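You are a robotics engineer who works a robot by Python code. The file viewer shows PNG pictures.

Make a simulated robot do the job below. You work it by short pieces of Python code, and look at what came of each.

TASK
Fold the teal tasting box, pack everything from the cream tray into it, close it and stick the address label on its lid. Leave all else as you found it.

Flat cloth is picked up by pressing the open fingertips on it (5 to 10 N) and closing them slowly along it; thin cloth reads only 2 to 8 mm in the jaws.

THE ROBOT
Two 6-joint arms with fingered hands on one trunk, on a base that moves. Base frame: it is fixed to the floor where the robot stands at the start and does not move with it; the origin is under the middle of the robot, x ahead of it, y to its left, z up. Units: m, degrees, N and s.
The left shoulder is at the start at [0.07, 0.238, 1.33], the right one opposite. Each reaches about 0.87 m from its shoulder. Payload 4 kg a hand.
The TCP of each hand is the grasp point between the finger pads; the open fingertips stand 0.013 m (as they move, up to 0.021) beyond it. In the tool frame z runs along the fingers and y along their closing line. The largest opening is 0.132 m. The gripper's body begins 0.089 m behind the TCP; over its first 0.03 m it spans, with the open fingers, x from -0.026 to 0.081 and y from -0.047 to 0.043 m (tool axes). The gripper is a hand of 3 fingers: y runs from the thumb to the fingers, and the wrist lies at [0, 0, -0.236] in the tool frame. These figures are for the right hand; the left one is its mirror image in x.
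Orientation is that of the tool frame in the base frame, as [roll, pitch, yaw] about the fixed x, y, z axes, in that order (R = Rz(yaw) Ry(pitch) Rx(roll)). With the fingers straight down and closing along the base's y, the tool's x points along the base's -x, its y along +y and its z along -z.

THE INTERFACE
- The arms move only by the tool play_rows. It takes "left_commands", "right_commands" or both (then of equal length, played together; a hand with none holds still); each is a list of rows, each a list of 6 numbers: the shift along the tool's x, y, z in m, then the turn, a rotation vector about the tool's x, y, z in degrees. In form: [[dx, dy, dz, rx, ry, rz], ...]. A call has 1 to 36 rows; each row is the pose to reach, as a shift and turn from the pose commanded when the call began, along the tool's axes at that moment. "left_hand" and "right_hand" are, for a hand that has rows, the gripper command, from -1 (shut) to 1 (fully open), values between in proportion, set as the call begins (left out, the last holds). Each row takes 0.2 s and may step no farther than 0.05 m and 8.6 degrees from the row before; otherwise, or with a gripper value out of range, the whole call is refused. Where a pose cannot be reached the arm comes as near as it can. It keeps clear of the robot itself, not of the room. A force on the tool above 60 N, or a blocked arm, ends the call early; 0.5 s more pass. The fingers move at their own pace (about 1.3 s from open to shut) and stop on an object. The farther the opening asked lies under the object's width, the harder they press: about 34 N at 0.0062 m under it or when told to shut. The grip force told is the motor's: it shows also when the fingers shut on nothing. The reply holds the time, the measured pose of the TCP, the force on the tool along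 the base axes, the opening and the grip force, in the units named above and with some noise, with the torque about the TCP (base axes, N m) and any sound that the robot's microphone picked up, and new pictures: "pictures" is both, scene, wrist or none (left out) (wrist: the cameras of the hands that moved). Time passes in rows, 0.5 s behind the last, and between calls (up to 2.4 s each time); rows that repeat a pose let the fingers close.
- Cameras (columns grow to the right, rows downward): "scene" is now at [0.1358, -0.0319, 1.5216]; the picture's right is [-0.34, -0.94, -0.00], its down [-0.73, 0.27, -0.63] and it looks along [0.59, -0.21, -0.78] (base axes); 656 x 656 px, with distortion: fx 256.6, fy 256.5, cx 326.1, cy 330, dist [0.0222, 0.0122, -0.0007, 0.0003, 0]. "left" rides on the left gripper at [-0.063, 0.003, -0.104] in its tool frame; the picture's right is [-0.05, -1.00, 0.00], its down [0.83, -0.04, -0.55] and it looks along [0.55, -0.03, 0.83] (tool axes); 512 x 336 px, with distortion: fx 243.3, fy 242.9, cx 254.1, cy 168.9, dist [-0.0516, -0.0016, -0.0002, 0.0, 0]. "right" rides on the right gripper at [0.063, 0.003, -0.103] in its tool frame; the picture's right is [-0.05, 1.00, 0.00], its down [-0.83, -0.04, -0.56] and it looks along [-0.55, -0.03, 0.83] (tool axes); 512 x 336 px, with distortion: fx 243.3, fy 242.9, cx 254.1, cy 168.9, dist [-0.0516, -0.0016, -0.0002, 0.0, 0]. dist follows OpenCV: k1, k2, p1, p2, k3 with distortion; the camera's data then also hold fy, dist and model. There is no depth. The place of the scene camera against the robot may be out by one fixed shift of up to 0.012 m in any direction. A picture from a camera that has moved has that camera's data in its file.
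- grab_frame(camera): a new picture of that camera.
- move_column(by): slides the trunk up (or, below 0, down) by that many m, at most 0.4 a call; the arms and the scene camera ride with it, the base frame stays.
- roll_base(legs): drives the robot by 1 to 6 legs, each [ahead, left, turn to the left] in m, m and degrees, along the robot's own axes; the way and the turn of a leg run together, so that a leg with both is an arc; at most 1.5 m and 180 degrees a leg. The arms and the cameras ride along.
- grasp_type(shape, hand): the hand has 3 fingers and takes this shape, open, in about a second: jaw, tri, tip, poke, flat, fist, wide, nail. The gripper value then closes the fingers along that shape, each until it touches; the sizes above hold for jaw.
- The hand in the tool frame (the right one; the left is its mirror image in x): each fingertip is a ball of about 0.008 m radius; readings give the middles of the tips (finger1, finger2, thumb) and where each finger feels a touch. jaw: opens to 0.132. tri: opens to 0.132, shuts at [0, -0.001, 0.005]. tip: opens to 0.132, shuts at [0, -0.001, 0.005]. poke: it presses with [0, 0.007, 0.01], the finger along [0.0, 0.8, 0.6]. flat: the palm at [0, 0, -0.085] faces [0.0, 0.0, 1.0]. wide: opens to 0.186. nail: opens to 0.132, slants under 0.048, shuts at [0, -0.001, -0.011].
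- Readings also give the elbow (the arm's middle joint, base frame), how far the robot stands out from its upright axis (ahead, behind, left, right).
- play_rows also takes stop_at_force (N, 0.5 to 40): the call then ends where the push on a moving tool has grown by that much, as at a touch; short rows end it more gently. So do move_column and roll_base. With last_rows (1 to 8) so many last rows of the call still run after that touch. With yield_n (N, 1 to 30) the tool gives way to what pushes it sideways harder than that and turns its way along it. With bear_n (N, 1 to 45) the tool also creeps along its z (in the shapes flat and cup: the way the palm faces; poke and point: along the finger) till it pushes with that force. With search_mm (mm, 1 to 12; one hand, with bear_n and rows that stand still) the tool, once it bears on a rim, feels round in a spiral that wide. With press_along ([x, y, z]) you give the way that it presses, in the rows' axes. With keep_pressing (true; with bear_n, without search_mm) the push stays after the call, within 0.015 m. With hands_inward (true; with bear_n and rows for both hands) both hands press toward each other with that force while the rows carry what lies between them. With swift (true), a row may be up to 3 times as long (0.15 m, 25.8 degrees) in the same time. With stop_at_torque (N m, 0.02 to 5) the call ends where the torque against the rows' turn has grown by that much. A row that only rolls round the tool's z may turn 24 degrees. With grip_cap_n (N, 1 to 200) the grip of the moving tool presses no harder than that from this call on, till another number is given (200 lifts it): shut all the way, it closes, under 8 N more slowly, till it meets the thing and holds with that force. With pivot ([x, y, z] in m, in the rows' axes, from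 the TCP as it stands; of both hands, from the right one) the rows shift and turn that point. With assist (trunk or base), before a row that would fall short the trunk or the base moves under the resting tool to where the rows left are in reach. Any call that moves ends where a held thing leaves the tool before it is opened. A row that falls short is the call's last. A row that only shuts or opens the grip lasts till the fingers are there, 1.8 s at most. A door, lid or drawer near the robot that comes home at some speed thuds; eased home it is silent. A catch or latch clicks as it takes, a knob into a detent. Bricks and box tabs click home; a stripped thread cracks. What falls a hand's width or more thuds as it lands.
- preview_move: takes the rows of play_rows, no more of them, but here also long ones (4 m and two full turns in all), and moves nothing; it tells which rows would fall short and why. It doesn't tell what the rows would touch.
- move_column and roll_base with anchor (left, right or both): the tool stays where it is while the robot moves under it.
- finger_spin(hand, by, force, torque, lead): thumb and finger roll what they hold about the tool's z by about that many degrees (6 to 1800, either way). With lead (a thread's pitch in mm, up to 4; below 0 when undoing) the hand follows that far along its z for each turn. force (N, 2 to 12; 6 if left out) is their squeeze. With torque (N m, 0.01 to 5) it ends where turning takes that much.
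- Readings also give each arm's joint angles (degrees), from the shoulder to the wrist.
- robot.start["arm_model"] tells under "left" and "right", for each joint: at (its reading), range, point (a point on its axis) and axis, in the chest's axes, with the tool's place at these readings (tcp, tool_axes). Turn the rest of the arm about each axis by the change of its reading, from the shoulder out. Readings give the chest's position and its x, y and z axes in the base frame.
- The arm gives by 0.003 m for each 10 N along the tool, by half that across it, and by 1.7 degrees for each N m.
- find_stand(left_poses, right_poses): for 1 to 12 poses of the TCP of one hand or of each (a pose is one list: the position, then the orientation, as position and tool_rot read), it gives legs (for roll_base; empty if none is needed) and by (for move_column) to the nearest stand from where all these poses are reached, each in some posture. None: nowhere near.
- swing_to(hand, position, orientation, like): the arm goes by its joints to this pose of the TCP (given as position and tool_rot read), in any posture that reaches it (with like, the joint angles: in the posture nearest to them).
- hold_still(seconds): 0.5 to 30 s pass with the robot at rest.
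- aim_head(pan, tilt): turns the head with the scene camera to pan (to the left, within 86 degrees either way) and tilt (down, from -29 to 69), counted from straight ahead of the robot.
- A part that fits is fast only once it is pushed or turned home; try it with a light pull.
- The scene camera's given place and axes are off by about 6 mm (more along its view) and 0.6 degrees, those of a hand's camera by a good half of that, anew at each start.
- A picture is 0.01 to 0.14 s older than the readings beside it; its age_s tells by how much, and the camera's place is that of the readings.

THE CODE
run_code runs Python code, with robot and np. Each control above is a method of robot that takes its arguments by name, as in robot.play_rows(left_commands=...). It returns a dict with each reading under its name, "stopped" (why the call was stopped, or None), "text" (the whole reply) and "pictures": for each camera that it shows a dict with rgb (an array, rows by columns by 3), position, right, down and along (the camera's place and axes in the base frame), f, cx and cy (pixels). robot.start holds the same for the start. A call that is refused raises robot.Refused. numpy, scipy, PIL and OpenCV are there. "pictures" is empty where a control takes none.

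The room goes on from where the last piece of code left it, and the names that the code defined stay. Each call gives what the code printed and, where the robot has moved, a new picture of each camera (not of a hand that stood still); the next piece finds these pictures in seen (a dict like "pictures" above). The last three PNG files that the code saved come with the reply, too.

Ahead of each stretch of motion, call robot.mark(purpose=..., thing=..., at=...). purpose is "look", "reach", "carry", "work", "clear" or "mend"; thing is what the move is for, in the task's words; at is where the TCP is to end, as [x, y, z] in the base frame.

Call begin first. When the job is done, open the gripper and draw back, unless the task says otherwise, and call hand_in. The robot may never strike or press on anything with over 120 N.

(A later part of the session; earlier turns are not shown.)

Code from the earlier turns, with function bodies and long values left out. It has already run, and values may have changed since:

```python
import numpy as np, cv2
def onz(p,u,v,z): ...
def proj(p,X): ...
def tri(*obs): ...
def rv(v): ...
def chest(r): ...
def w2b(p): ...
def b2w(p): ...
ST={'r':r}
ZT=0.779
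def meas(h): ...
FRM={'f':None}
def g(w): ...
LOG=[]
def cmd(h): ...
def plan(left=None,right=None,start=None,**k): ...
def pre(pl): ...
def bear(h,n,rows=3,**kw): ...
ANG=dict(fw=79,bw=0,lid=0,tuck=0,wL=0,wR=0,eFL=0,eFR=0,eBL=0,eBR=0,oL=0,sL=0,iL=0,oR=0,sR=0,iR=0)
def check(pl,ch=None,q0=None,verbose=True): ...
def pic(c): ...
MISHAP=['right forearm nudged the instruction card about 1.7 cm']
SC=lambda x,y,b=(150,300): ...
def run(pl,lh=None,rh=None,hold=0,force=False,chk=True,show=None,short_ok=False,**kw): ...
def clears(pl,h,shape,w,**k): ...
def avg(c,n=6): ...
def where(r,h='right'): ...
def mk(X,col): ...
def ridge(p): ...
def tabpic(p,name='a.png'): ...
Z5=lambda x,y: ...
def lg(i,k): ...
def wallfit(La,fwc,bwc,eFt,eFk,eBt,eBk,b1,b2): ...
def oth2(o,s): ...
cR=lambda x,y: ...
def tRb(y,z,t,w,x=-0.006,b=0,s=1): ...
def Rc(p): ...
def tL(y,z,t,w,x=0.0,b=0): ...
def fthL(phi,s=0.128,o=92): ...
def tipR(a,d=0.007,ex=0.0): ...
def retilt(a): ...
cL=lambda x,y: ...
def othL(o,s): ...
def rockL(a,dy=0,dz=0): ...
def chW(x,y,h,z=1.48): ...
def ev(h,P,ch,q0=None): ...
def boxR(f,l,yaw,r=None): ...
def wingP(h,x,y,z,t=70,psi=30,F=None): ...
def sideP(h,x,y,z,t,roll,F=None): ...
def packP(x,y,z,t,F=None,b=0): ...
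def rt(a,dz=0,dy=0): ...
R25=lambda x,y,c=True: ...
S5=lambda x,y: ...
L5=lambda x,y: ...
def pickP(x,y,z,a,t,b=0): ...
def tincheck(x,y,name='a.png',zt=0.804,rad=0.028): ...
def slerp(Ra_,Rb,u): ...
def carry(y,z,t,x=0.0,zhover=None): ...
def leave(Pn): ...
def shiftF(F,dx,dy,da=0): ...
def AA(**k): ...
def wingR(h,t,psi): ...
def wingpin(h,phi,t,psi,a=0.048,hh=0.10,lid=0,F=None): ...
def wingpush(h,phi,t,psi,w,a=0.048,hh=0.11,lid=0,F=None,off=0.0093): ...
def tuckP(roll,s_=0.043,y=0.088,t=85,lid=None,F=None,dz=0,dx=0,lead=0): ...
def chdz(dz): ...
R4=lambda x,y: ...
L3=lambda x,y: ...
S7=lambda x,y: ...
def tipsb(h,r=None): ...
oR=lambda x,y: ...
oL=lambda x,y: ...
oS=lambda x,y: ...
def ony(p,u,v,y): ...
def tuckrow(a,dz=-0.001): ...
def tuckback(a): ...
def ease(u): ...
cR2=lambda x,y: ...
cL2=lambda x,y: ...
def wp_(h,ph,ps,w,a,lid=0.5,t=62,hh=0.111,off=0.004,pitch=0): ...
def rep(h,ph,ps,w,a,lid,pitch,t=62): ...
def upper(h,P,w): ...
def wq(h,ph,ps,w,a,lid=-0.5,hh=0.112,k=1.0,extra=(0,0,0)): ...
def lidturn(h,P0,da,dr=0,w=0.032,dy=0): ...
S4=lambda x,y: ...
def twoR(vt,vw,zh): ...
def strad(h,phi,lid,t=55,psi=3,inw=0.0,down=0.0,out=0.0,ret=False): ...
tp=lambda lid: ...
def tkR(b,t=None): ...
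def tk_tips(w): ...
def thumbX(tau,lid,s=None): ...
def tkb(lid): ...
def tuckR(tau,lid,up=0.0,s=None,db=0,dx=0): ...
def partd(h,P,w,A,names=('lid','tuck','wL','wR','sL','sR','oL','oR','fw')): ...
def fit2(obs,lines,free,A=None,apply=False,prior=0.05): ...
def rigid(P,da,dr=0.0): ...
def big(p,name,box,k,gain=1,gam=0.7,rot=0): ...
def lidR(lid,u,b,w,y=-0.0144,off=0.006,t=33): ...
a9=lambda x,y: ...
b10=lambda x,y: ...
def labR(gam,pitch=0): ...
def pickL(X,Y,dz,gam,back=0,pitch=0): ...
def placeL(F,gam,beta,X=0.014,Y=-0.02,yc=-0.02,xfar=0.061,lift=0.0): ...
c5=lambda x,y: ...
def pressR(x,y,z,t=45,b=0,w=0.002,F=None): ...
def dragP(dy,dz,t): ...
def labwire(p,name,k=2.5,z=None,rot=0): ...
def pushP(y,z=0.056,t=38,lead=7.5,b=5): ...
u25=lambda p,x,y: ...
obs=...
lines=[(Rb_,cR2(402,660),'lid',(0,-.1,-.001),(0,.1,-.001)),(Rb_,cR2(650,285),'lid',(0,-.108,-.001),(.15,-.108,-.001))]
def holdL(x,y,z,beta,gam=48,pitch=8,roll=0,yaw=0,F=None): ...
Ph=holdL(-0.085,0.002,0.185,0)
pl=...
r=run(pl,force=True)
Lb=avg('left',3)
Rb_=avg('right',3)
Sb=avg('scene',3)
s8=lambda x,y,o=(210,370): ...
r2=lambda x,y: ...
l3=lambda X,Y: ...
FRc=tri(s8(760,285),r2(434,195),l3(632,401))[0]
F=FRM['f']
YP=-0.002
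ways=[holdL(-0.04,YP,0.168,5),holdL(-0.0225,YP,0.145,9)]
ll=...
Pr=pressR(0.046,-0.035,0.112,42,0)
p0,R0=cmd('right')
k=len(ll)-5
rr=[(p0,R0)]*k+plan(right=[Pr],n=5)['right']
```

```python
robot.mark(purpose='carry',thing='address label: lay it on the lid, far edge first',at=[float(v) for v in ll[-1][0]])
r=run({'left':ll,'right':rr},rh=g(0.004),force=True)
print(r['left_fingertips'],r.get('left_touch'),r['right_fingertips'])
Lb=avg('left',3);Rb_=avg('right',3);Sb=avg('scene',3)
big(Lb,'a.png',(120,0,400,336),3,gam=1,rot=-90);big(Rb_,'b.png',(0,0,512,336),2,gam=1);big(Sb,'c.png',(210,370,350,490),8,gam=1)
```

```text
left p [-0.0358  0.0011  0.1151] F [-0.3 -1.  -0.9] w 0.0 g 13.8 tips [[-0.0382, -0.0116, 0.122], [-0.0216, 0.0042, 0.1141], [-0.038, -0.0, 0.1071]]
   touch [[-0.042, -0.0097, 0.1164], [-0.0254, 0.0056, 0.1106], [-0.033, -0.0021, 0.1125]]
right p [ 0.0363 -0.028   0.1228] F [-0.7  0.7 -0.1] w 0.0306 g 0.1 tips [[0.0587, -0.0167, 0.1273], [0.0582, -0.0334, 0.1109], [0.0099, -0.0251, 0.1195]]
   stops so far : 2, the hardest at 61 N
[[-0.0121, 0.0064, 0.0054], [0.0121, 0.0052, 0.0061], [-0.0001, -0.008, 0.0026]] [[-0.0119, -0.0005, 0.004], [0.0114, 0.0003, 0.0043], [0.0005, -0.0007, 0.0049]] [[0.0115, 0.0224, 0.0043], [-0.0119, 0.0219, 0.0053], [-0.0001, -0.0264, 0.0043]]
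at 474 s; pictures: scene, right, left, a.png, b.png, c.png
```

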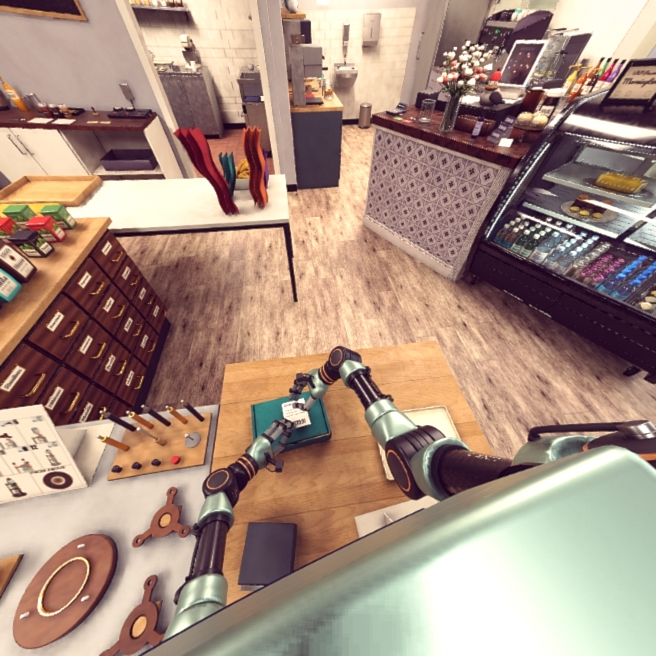

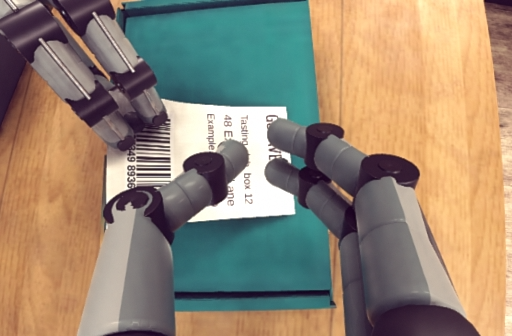

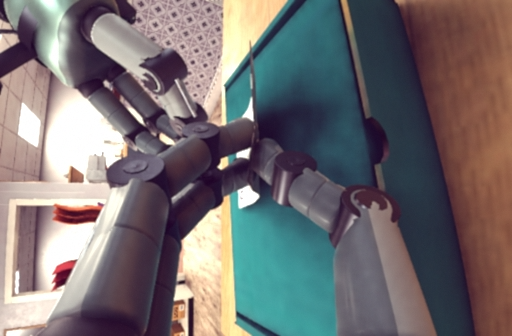

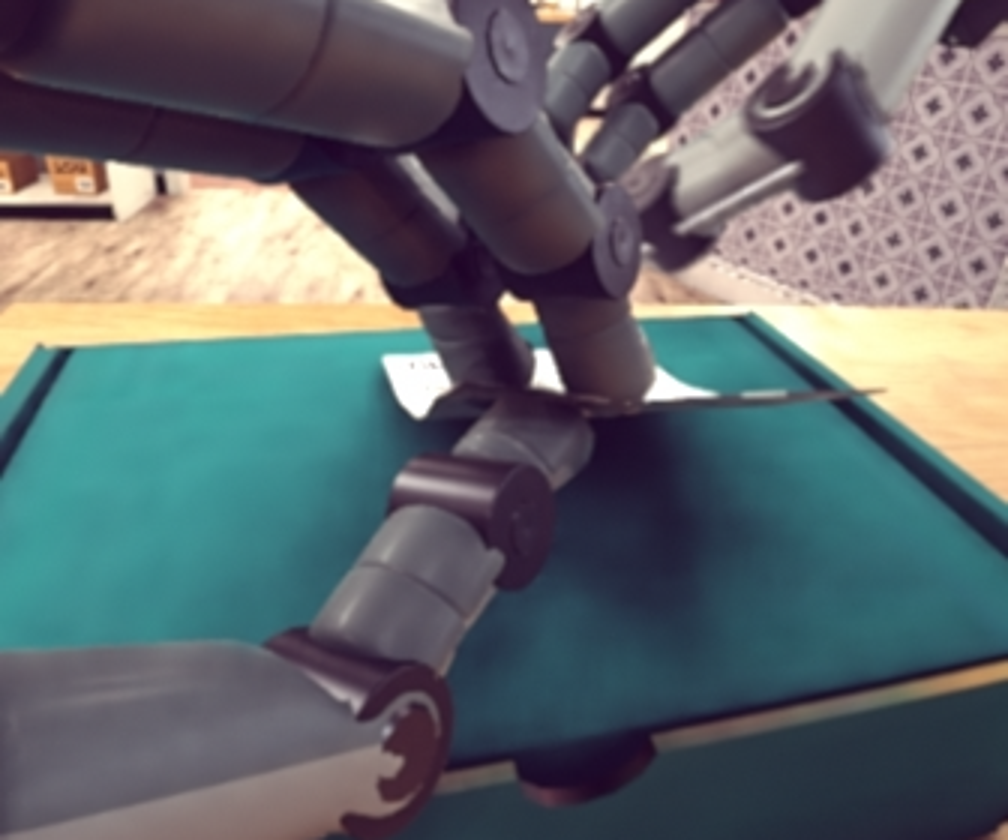

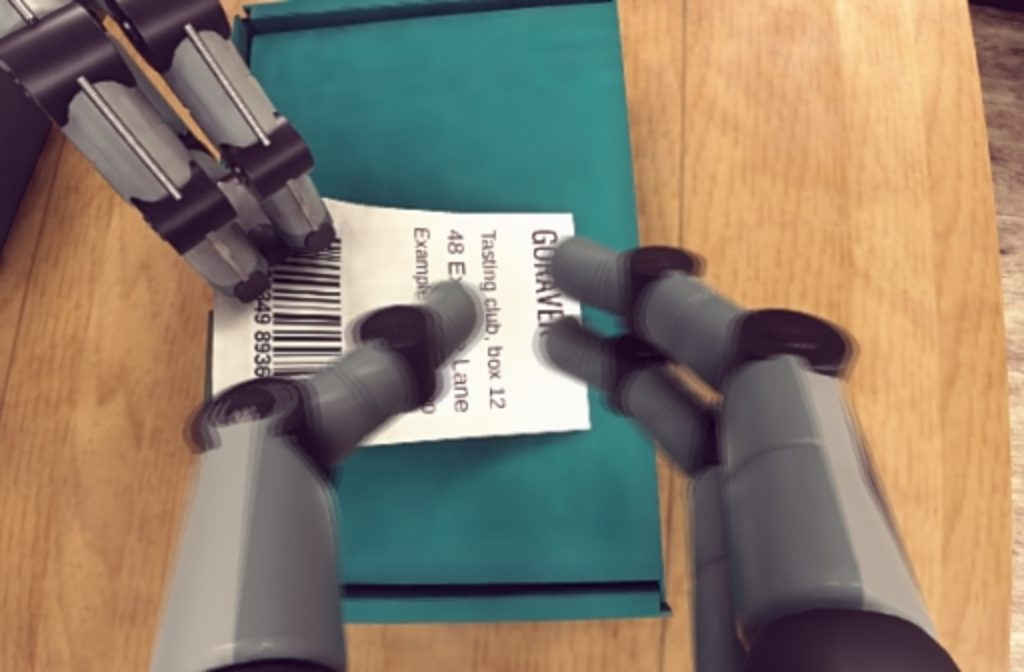

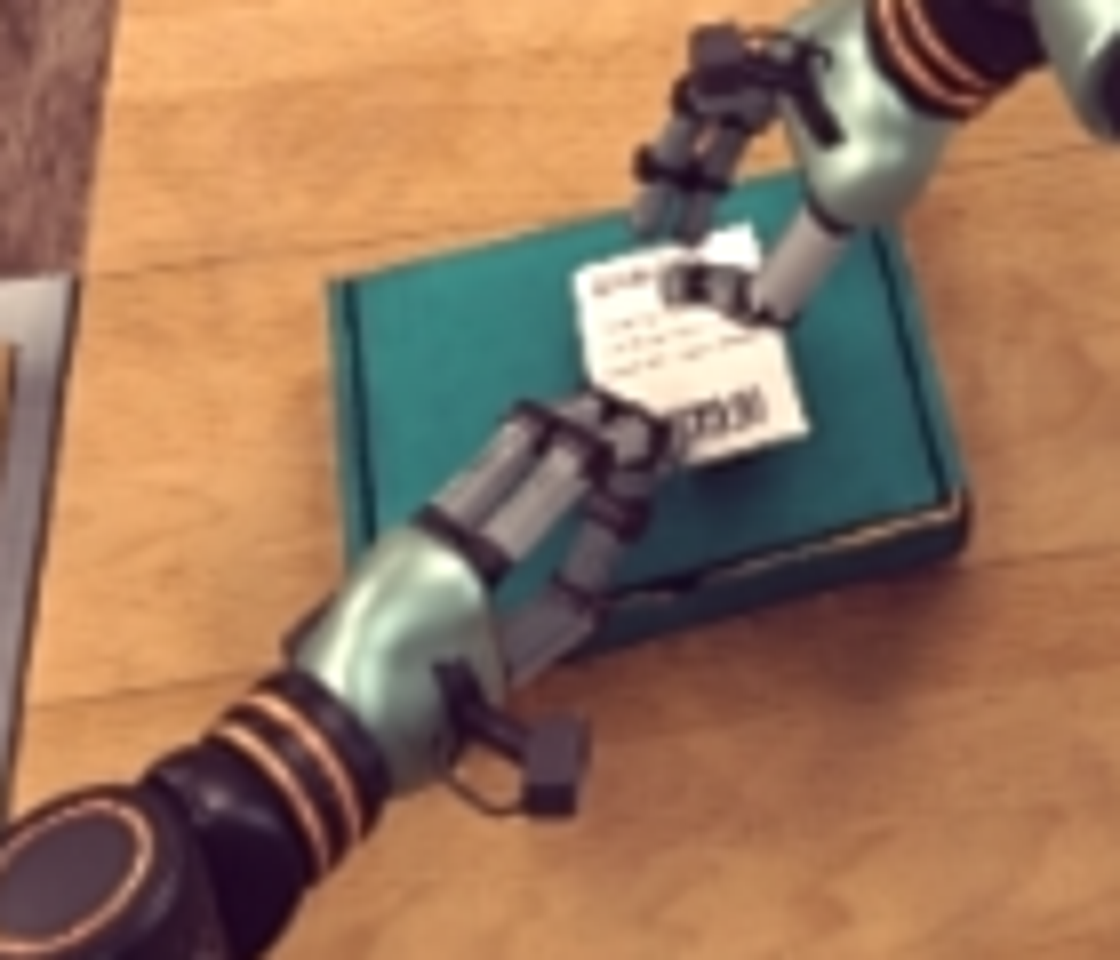

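```python
zl=ZT+0.077
print('far corners',[F.inv(onz(*r2(*q),zl)).round(4) for q in((572,213),(590,428))],'scene',[F.inv(onz(*s8(*q),zl)).round(4) for q in((573,270),(750,223))])
print('lid back edge',[F.inv(onz(*r2(*q),zl)).round(4) for q in((616,10),(636,250),(660,578))],'lid left edge',F.inv(onz(*r2(430,18),zl)).round(4),'right edge',F.inv(onz(*r2(500,583),zl)).round(4),'front-left',F.inv(onz(*r2(252,35),zl)).round(4))
Rb_=pic('right');big(Rb_,'b.png',(0,0,512,336),2,gam=1)
for t in LOG[-1:]: print([l for l in t.split('\n') if 'right_' in l])
```

```text
far corners [array([0.0553, 0.0173, 0.077 ]), array([ 0.057, -0.058,  0.077])] scene [array([0.0612, 0.019 , 0.077 ]), array([ 0.062 , -0.0571,  0.077 ])]
lid back edge [array([0.0776, 0.1   , 0.077 ]), array([0.0768, 0.0025, 0.077 ]), array([ 0.0767, -0.1067,  0.077 ])] lid left edge [0.0051 0.1016 0.077 ] right edge [ 0.0252 -0.1065  0.077 ] front-left [-0.0674  0.1012  0.077 ]
['right_position: [1.0045, -0.3647, 0.9018]', 'right_tool_rot: [179.9, -42.0, 88.0]', 'right_force: [-0.7, 0.7, -0.1]', 'right_ft_torque: [0.01, -0.01, 0.02]', 'right_width: 0.0306', 'right_finger_force: 0.1', 'right_shape: jaw', 'right_fingertips: [[0.0115, 0.0224, 0.0043], [-0.0119, 0.0219, 0.0053], [-0.0001, -0.0264, 0.0043]]', 'right_joint angles: [15.5, -4.2, 0.0, 59.0, 39.6, -73.9, -5.4]', 'right_elbow: [0.7027, -0.5534, 1.192]']
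at 474 s; pictures: b.png
```

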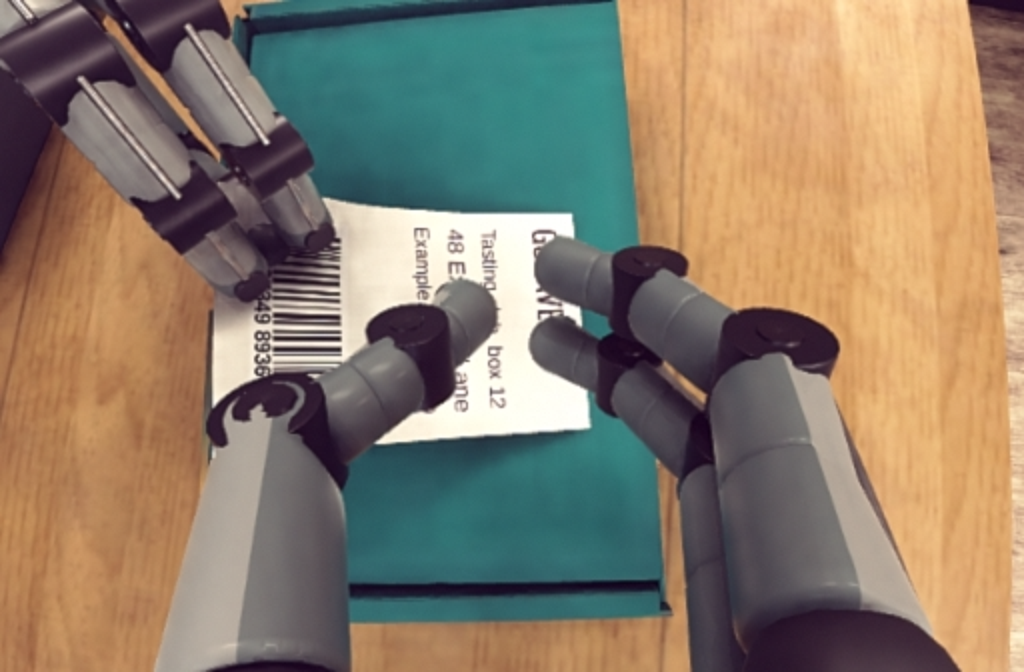

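```python
P=pressR(0.041,-0.021,0.0865,42,0,w=0.004)
robot.mark(purpose='work',thing='address label: press its far end onto the lid',at=[float(v) for v in P[0]])
r=run(plan(right=[P],v=0.012),force=True)
r=bear('right',10,rows=4,force=True,show=('left','right'))
Lb=avg('left',2);Rb_=avg('right',2)
big(Lb,'a.png',(120,0,400,336),3,gam=1,rot=-90);big(Rb_,'b.png',(0,0,512,336),2,gam=1)
```

```text
right p [ 0.0318 -0.0167  0.0991] F [-0.1  1.   1.3] w 0.0042 g 0.0 tips [[0.042, -0.0038, 0.1021], [0.0423, -0.0226, 0.0877], [0.021, -0.0137, 0.0951]]
   touch [None, [0.0396, -0.0186, 0.0772], None]
   stops so far : 2, the hardest at 61 N
left p [-0.0355  0.001   0.1152] Fmean [ 1.25  0.07 -0.59] w 0.0 g 14.4 tips [[-0.0379, -0.0117, 0.1221], [-0.0213, 0.0041, 0.1142], [-0.0377, -0.0001, 0.1072]]
   touch [[-0.0415, -0.0098, 0.1171], [-0.026, 0.0056, 0.1097], [-0.0334, -0.0015, 0.113]]
right p [ 0.0322 -0.0137  0.0969] Fmean [0.4  0.29 6.59] w 0.0046 g 0.1 tips [[0.0424, -0.0008, 0.1], [0.0399, -0.0196, 0.0862], [0.0214, -0.0107, 0.0929]]
   touch [None, [0.0384, -0.0181, 0.0766], None]
   right_still pressing with : 10
   stops so far : 2, the hardest at 61 N
at 476 s; pictures: scene, right, a.png, b.png
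```

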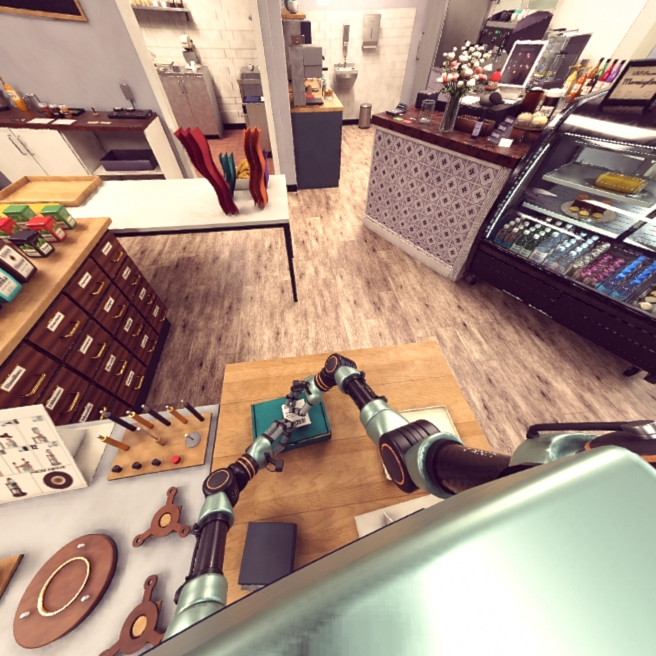

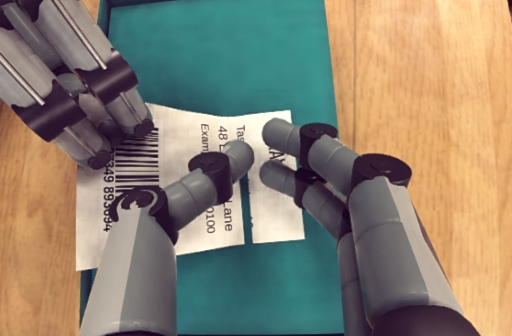

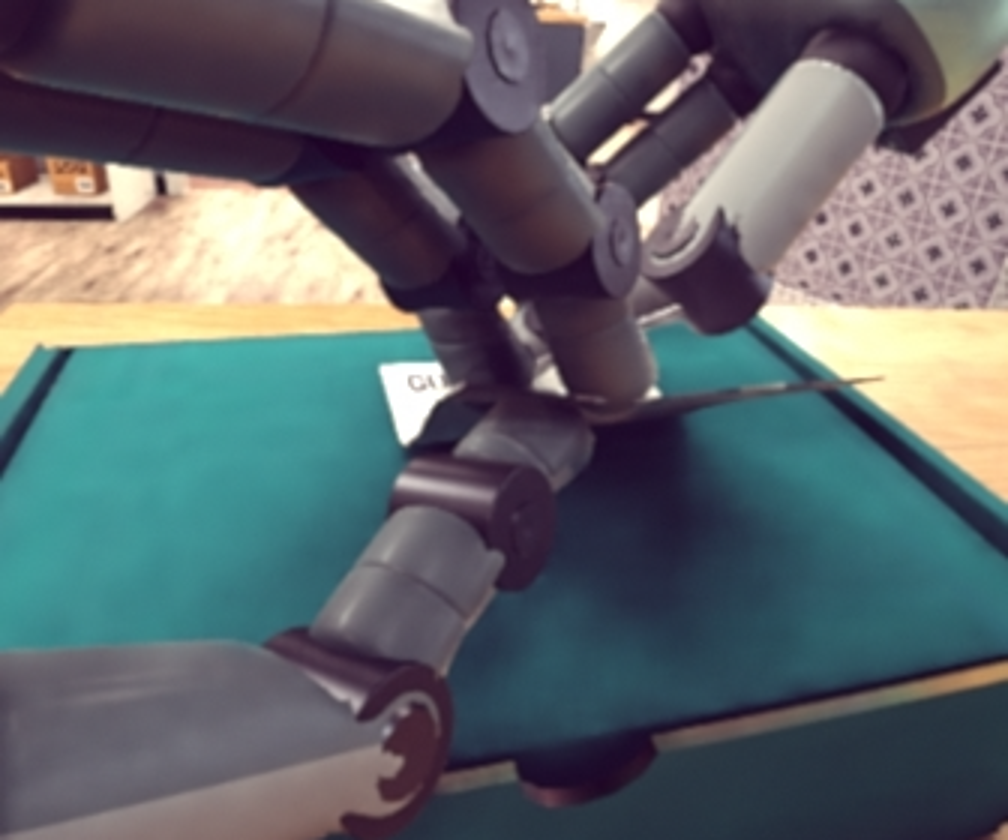

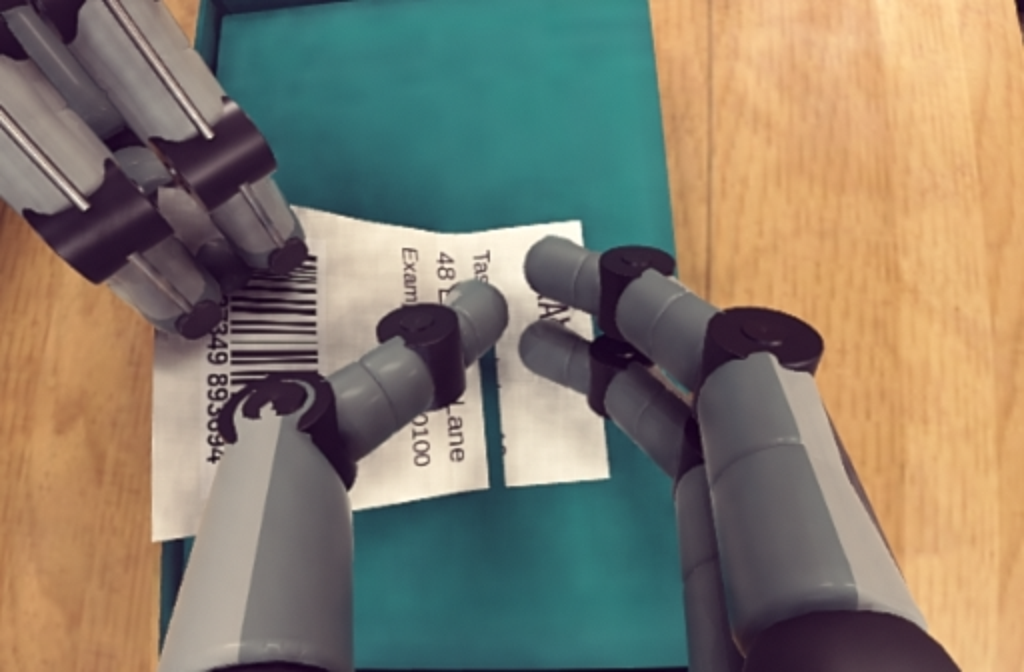

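```python
p0,R0=cmd('left');z=R0[:,2]
Pe=holdL(-0.135,0.10,0.15,12)
ll=[(p0,R0),(p0-0.006*z,R0),(p0-0.018*z,R0),(p0-0.034*z,R0)]
ll+=plan(left=[Pe],start={'left':ll[-1]},v=0.032,ease=False)['left']
check({'left':ll});clears({'left':ll},'left','jaw',0.014,thr=0.007)
robot.mark(purpose='clear',thing='address label: let go of its near corner',at=[float(v) for v in Pe[0]])
r=run({'left':ll},lh=g(0.014),force=True,show=('left','right'))
Lb=avg('left',2);Rb_=avg('right',2);Sb=avg('scene',3)
big(Lb,'a.png',(120,0,400,336),3,gam=1,rot=-90);big(Rb_,'b.png',(0,0,512,336),2,gam=1);big(Sb,'c.png',(210,370,350,490),8,gam=1)
```

```text
left 8 rows ikerr 0.000 card 0.241 rods 0.248 q [ -27.    7.    0.   83.  103.  -53. -111.] j2margin 2 j4min 66 |j5|max 103 |j6| 48-53 |j7|max 111
  row 1 fw-th2 4, lid-th1 6, tuck-th1 6
  row 2 fw-th2 7
left p [-0.1375  0.1012  0.1521] F [-0.3  0.2 -0.1] w 0.0153 g 0.1 tips [[-0.1384, 0.0882, 0.1667], [-0.1214, 0.1049, 0.1631], [-0.1406, 0.0997, 0.135]]
   touch [None, None, [-0.1384, 0.1088, 0.1371]]
right p [ 0.0319 -0.0148  0.0985] F [-1.4  1.4  9.7] w 0.0044 g 0.1 tips [[0.042, -0.0019, 0.1016], [0.0433, -0.02, 0.0872], [0.021, -0.0118, 0.0945]]
   touch [None, [0.0412, -0.016, 0.0757], None]
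   right_still pressing with : 10
   stops so far : 2, the hardest at 61 N
at 480 s; pictures: scene, left, a.png, b.png, c.png
```

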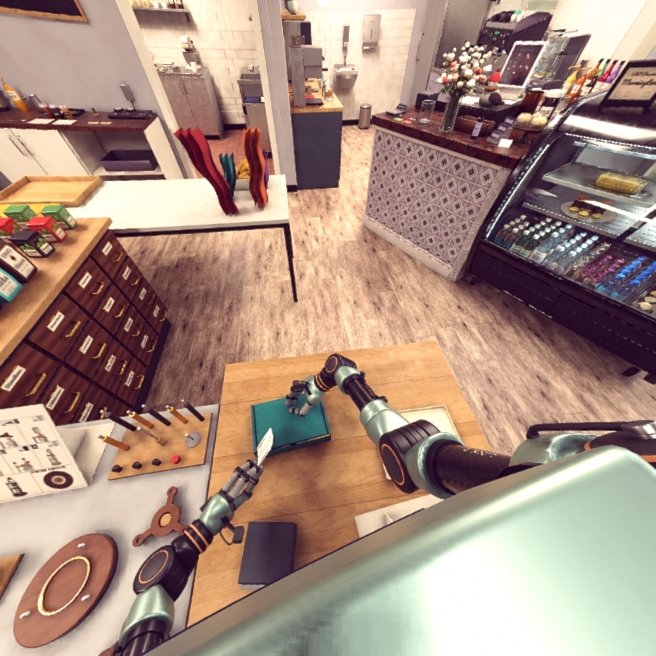

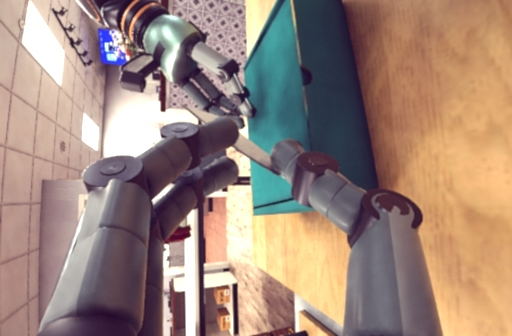

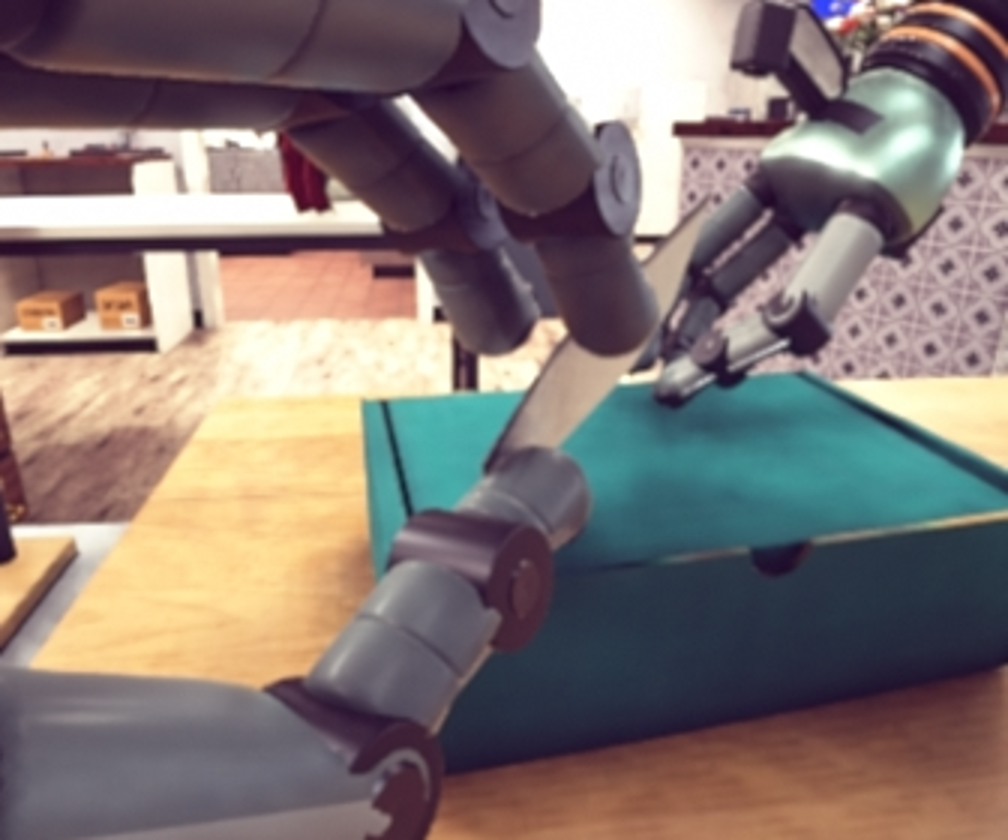

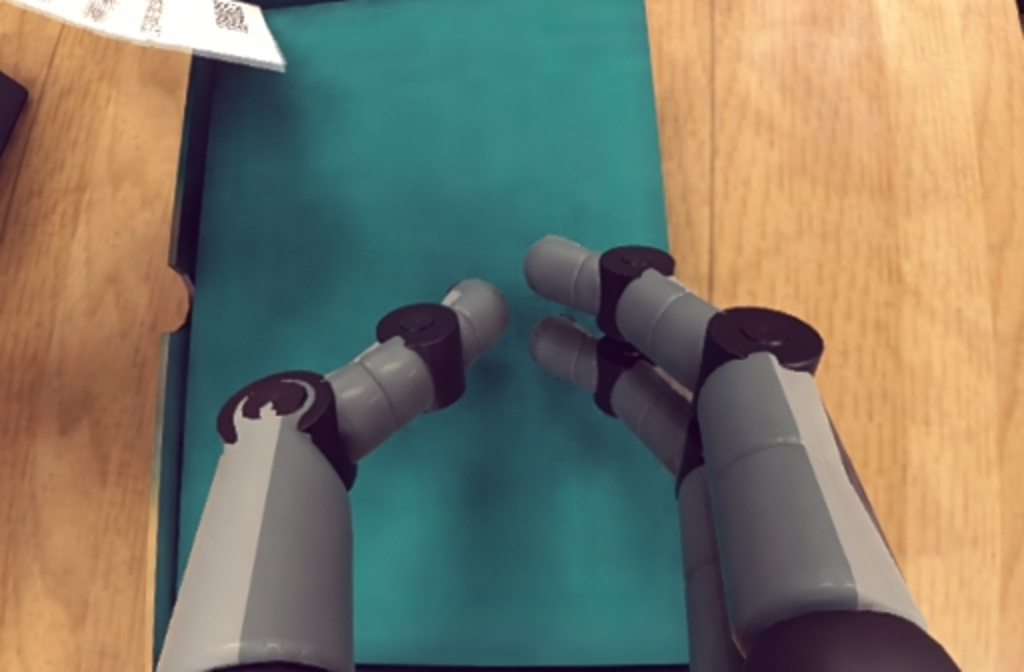

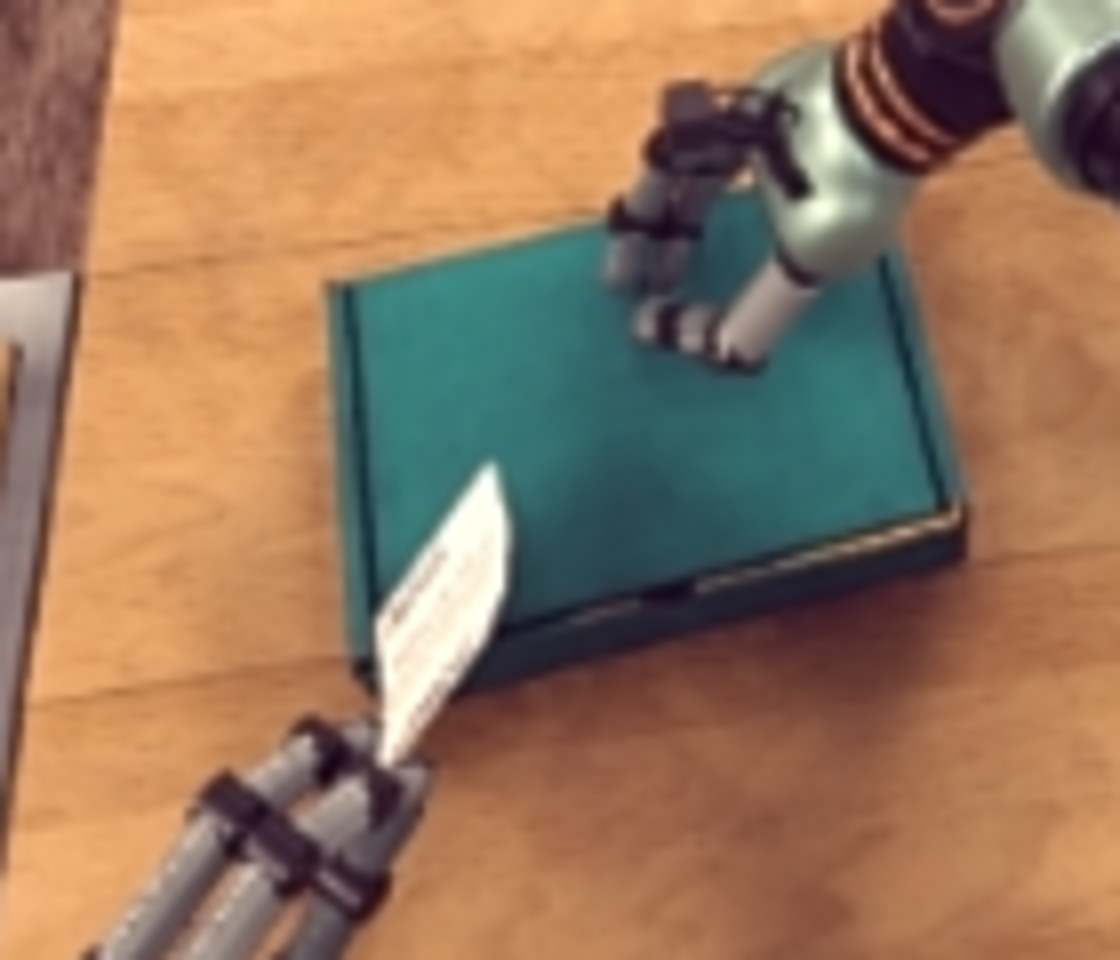

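```python
MISHAP.append('label stayed on the left thumb when I let go and was pulled off the lid again')
Lb=avg('left',5);big(Lb,'a.png',(170,80,330,220),7,gain=1.5,gam=0.7,rot=-90)
Sb=avg('scene',5);big(Sb,'c.png',(235,415,295,485),14,gam=1)
print(LOG[-1])
```

```text
time: 479.3
left_position: [0.835, -0.2299, 0.9311]
left_tool_rot: [106.3, 9.0, 41.0]
left_force: [-0.3, 0.2, -0.1]
left_ft_torque: [-0.01, 0.01, 0.02]
left_width: 0.0153
left_finger_force: 0.1
left_shape: jaw
left_fingertips: [[-0.0116, 0.0149, 0.0049], [0.0124, 0.0149, 0.0042], [-0.0005, -0.017, 0.0039]]
left_touch: [-, -, [0.0069, -0.0153, -0.002]]
left_joint angles: [-27.1, 7.3, 0.0, 83.8, 102.5, -52.6, -110.6]
left_elbow: [0.4476, -0.0725, 1.1926]
right_position: [1.0005, -0.3513, 0.8775]
right_tool_rot: [179.7, -42.4, 88.2]
right_force: [-1.4, 1.4, 9.7]
right_still pressing with: 10
right_ft_torque: [0.01, -0.03, 0.02]
right_width: 0.0044
right_finger_force: 0.1
right_shape: jaw
right_fingertips: [[0.0116, 0.0101, 0.0064], [-0.0115, 0.0114, 0.0049], [-0.0005, -0.0109, 0.0049]]
right_touch: [-, [-0.0163, 0.0092, 0.016], -]
right_joint angles: [17.8, -5.4, 0.0, 50.3, 40.2, -68.3, -9.4]
right_elbow: [0.7153, -0.5457, 1.1931]
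left joints allow a turn about the tool's z of: [60.0, -280.0]
trunk travel left (down, up): [-0.937, 0.003]
robot x, y, heading: [0.5075, -0.3469, 2.9]
stands out: [0.542, 0.268, 0.342, 0.297]
chest position: [0.5087, -0.346, 1.4903]
chest axes: [[0.9988, 0.0492, -0.0003], [-0.0492, 0.9988, -0.0003], [0.0003, 0.0004, 1.0]]
head pan, tilt: [-20.1, 51.1]
stops so far: 2, the hardest at 61 N
at 481 s; pictures: a.png, c.png
```

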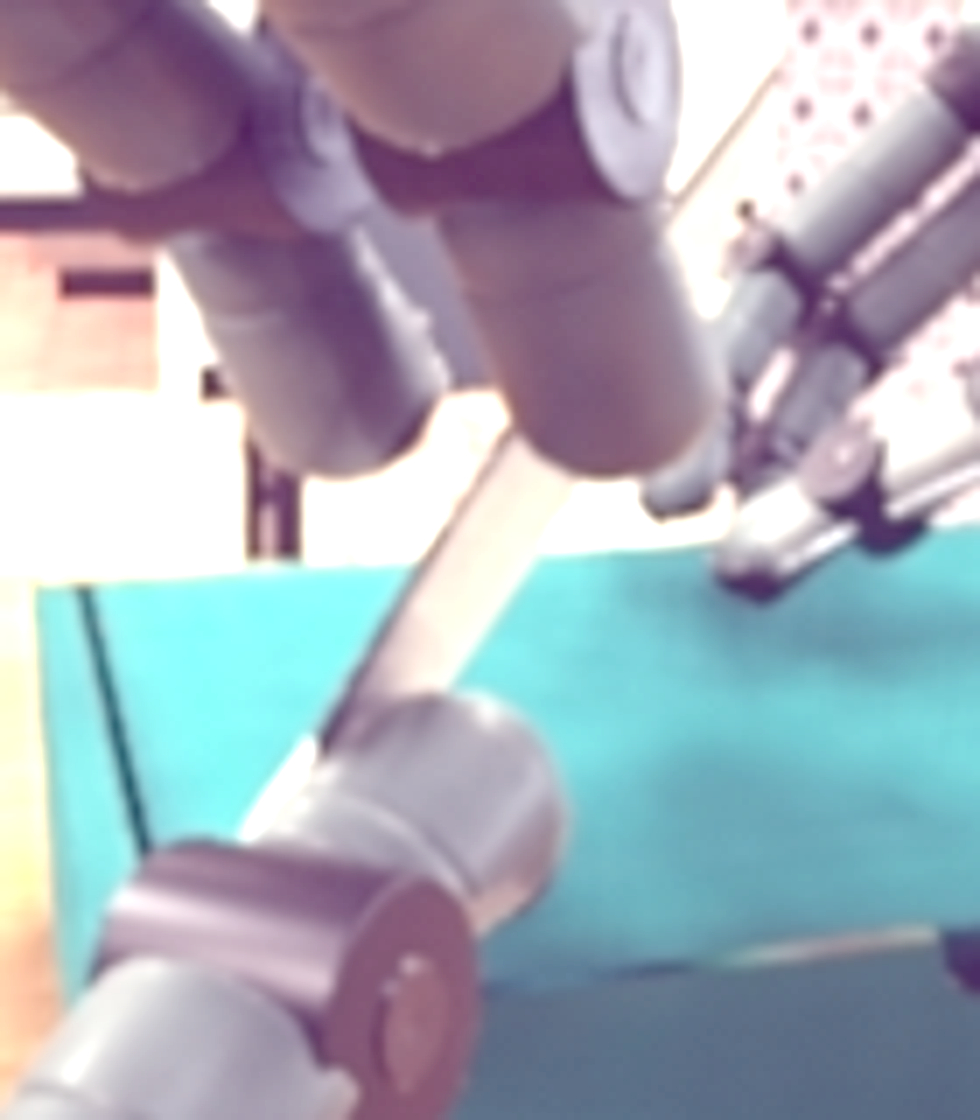

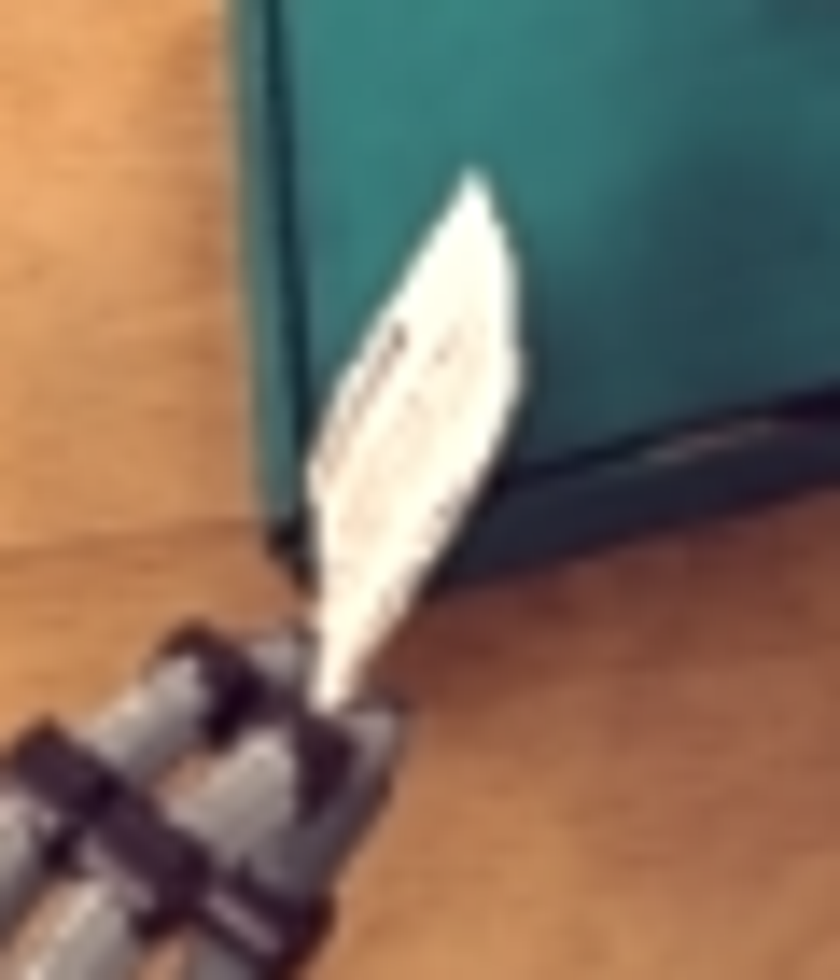

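```python
Lb=pic('left');Sb=pic('scene');Rb_=pic('right')
big(Lb,'a.png',(150,60,350,240),5,gain=1.2,gam=0.8);big(Sb,'c.png',(235,415,295,485),14,gam=1);big(Rb_,'b.png',(0,0,200,100),5,gam=1)
```

```text
at 481 s; pictures: a.png, c.png, b.png
```

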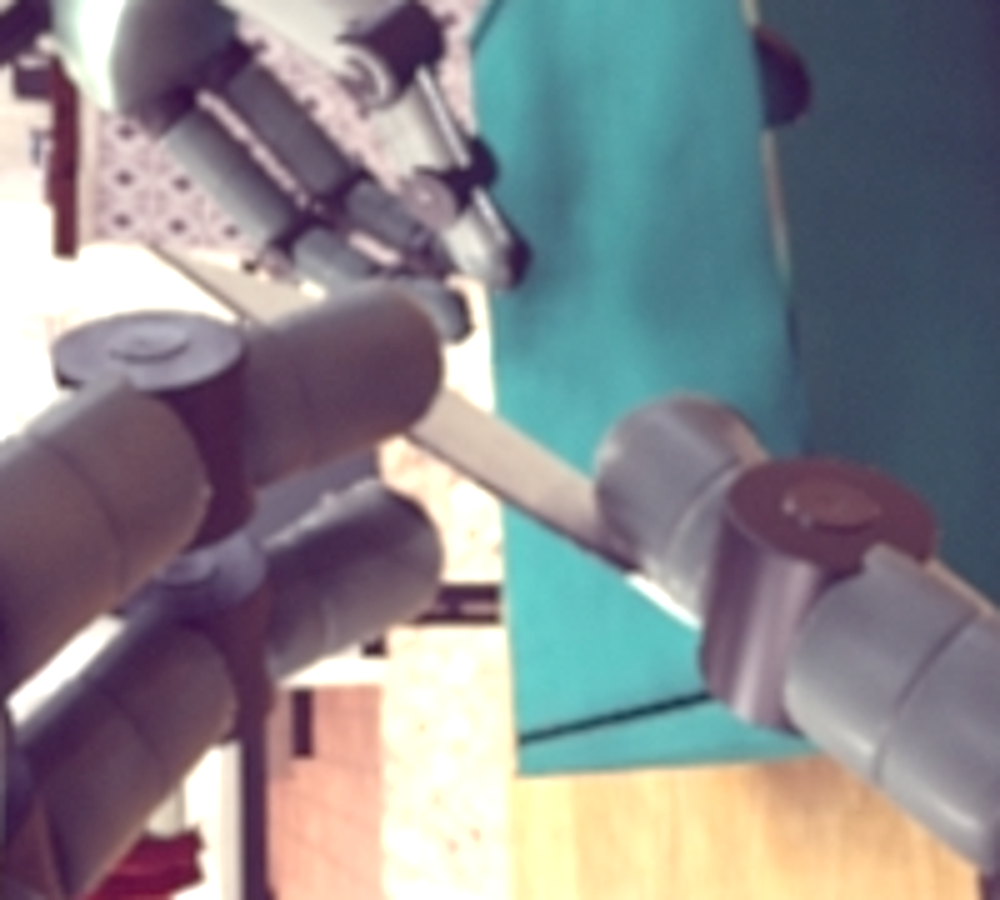

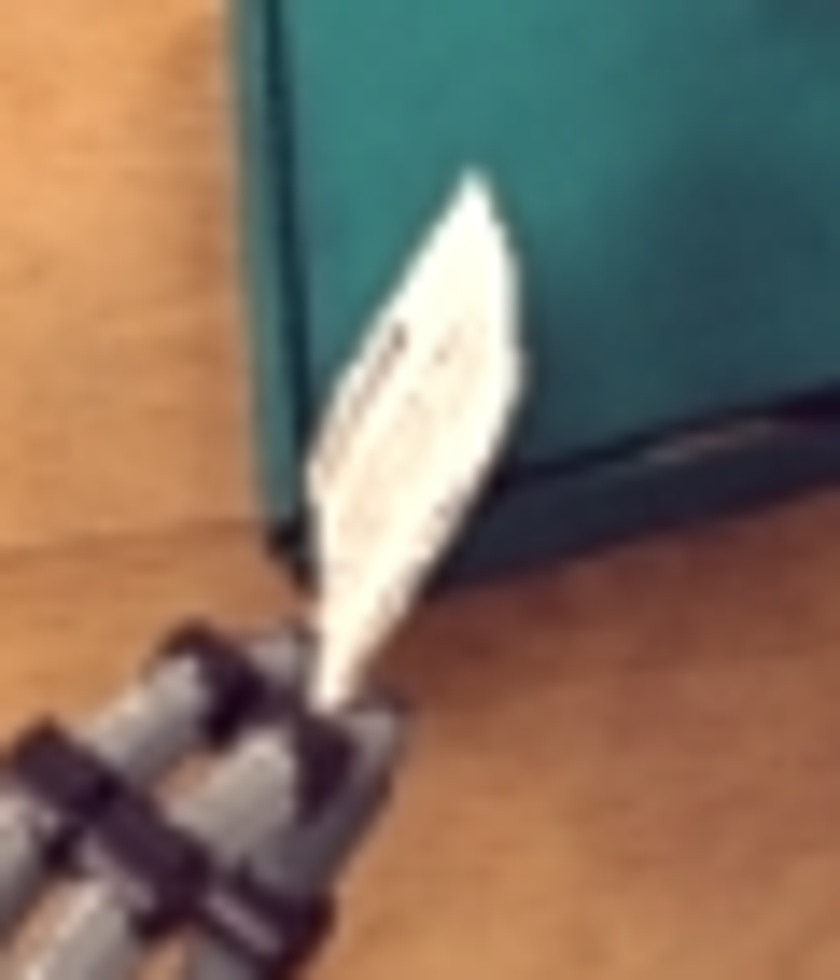

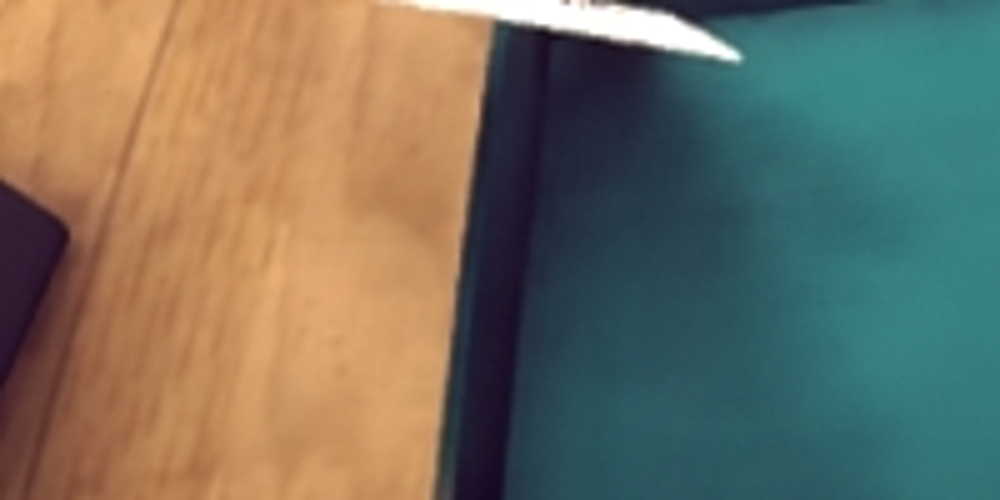

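```python
s14=lambda x,y:(Sb,235+(x+.5)/14-.5-0.3,415+(y+.5)/14-.5+0.8)
r5=lambda x,y:(Rb_,(x+.5)/5-.5-4.5,(y+.5)/5-.5+1.5)
l5=lambda x,y:(Lb,150+(x+.5)/5-.5+2.3,60+(y+.5)/5-.5+2.0)
FRc,e=tri(s14(472,168),r5(742,60));print('FR',F.inv(FRc),e)
NRc,e=tri(s14(522,380),l5(150,245));print('NR',F.inv(NRc),e)
pL,RL=meas('left');NLc=pL+RL@np.array([0.0069,-0.0153,-0.002]);print('NL',F.inv(NLc),np.linalg.norm(NRc-NLc),np.linalg.norm(FRc-NRc))
FLc=FRc+NLc-NRc;print('FL predicted',F.inv(FLc),proj(Sb,FLc),s14(308,470)[1:])
for z in(0.078,0.09,0.1): X=onz(*s14(308,470),ZT+z);print(z,F.inv(X),np.linalg.norm(X-FRc),np.linalg.norm(X-NLc))
print('NR in tool',RL.T@(NRc-pL),'FR in tool',RL.T@(FRc-pL))
for i,t in enumerate(ST['r']['left_fingertips']):
    X=pL+RL@np.array(t);d=(NRc-NLc)/np.linalg.norm(NRc-NLc);v=X-NLc;n=np.cross(FRc-NRc,-d);n/=np.linalg.norm(n);a=np.cross(d,n)*-1
    print(i,'along near edge %.4f'%(v@d),'along length %.4f'%(v@np.cross(n,d)),'normal %.4f'%(v@n), F.R.T@n)
```

```text
FR [-0.0209  0.0637  0.1123] [0.0024, 0.0024]
NR [-0.0892  0.0519  0.1857] [0.0013, 0.0013]
NL [-0.1384  0.1088  0.1371] 0.08960685589978766 0.10093941011207141
FL predicted [-0.0701  0.1207  0.0637] [[254.4751 454.3821]] (256.23571428571427, 448.90714285714284)
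0.078 [-0.0605  0.1115  0.078 ] 0.07097727479677211 0.09775371708401254
0.09 [-0.0644  0.1092  0.09  ] 0.06683363897007948 0.08769482201873062
0.1 [-0.0676  0.1074  0.1   ] 0.06512583375157494 0.07991482822382041
NR in tool [-0.0034  0.0515  0.0568] FR in tool [0.0655 0.0013 0.1109]
0 along near edge 0.0292 along length -0.0212 normal -0.0012 [0.4007 0.7698 0.4968]
1 along near edge 0.0260 along length -0.0055 normal 0.0167 [0.4007 0.7698 0.4968]
2 along near edge 0.0035 along length -0.0007 normal -0.0089 [0.4007 0.7698 0.4968]
at 481 s; pictures: none, as the robot has not moved
```

```python
F=FRM['f'];pL,RL=cmd('left');pm,Rm=meas('left')
Wd=F.R.T@(NRc-NLc);Wd/=np.linalg.norm(Wd)
FLc=onz(*s14(308,470),ZT+0.079)
Lg=F.R.T@((FRc-NRc)+(FLc-NLc));Lg-=Wd*(Lg@Wd);Lg/=np.linalg.norm(Lg)
M0=np.array([Lg,-Wd,np.cross(Lg,-Wd)]).T   # label axes (length, left, normal) in box frame
print(M0.round(2))
RLb=F.R.T@Rm;Rrel=M0.T@RLb;cT=np.array([0.0069,-0.0153,-0.002])
def cornerL(x,y,z,pitch,roll=0,yaw=0):
    R=rv([0,0,yaw])@rv([0,pitch,0])@rv([-roll,0,0])@Rrel;return F.p(np.array([x,y,z])-R@cT),F.R@R
for a in((-0.036,0.02,0.13,22),(-0.05,0.02,0.10,18),(-0.05,0.02,0.097,12)):
    P=cornerL(*a);q,e,cd,j2=ev('left',P,chest(ST['r']),ST['r']['left_joint angles']);print(a,'z',(F.R.T@P[1][:,2]).round(2),'y',(F.R.T@P[1][:,1]).round(2),q.round(0),'e%.3f j2 %.1f'%(e,j2),partd('left',P,0.015,ANG,('lid','fw','sL')))
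print(np.degrees(np.arccos((np.trace(cornerL(-0.036,0.02,0.13,22)[1].T@Rm)-1)/2)))
```

```text
[[ 0.74 -0.55  0.39]
 [ 0.07  0.64  0.77]
 [-0.67 -0.54  0.51]]
(-0.036, 0.02, 0.13, 22) z [ 0.38 -0.66 -0.65] y [-0.19 -0.75  0.64] [ -10.  -12.    0.   85.   39.  -61. -117.] e0.000 j2 -2.6 
(-0.05, 0.02, 0.1, 18) z [ 0.42 -0.66 -0.63] y [-0.23 -0.75  0.62] [ -11.  -11.    0.   79.   45.  -54. -127.] e0.000 j2 -1.3 lid-th0t 6
(-0.05, 0.02, 0.097, 12) z [ 0.48 -0.66 -0.58] y [-0.3  -0.75  0.6 ] [ -13.  -10.    0.   77.   52.  -49. -137.] e0.000 j2 -0.9 lid-th0t 3
53.434959268342354
at 481 s; pictures: none, as the robot has not moved
```

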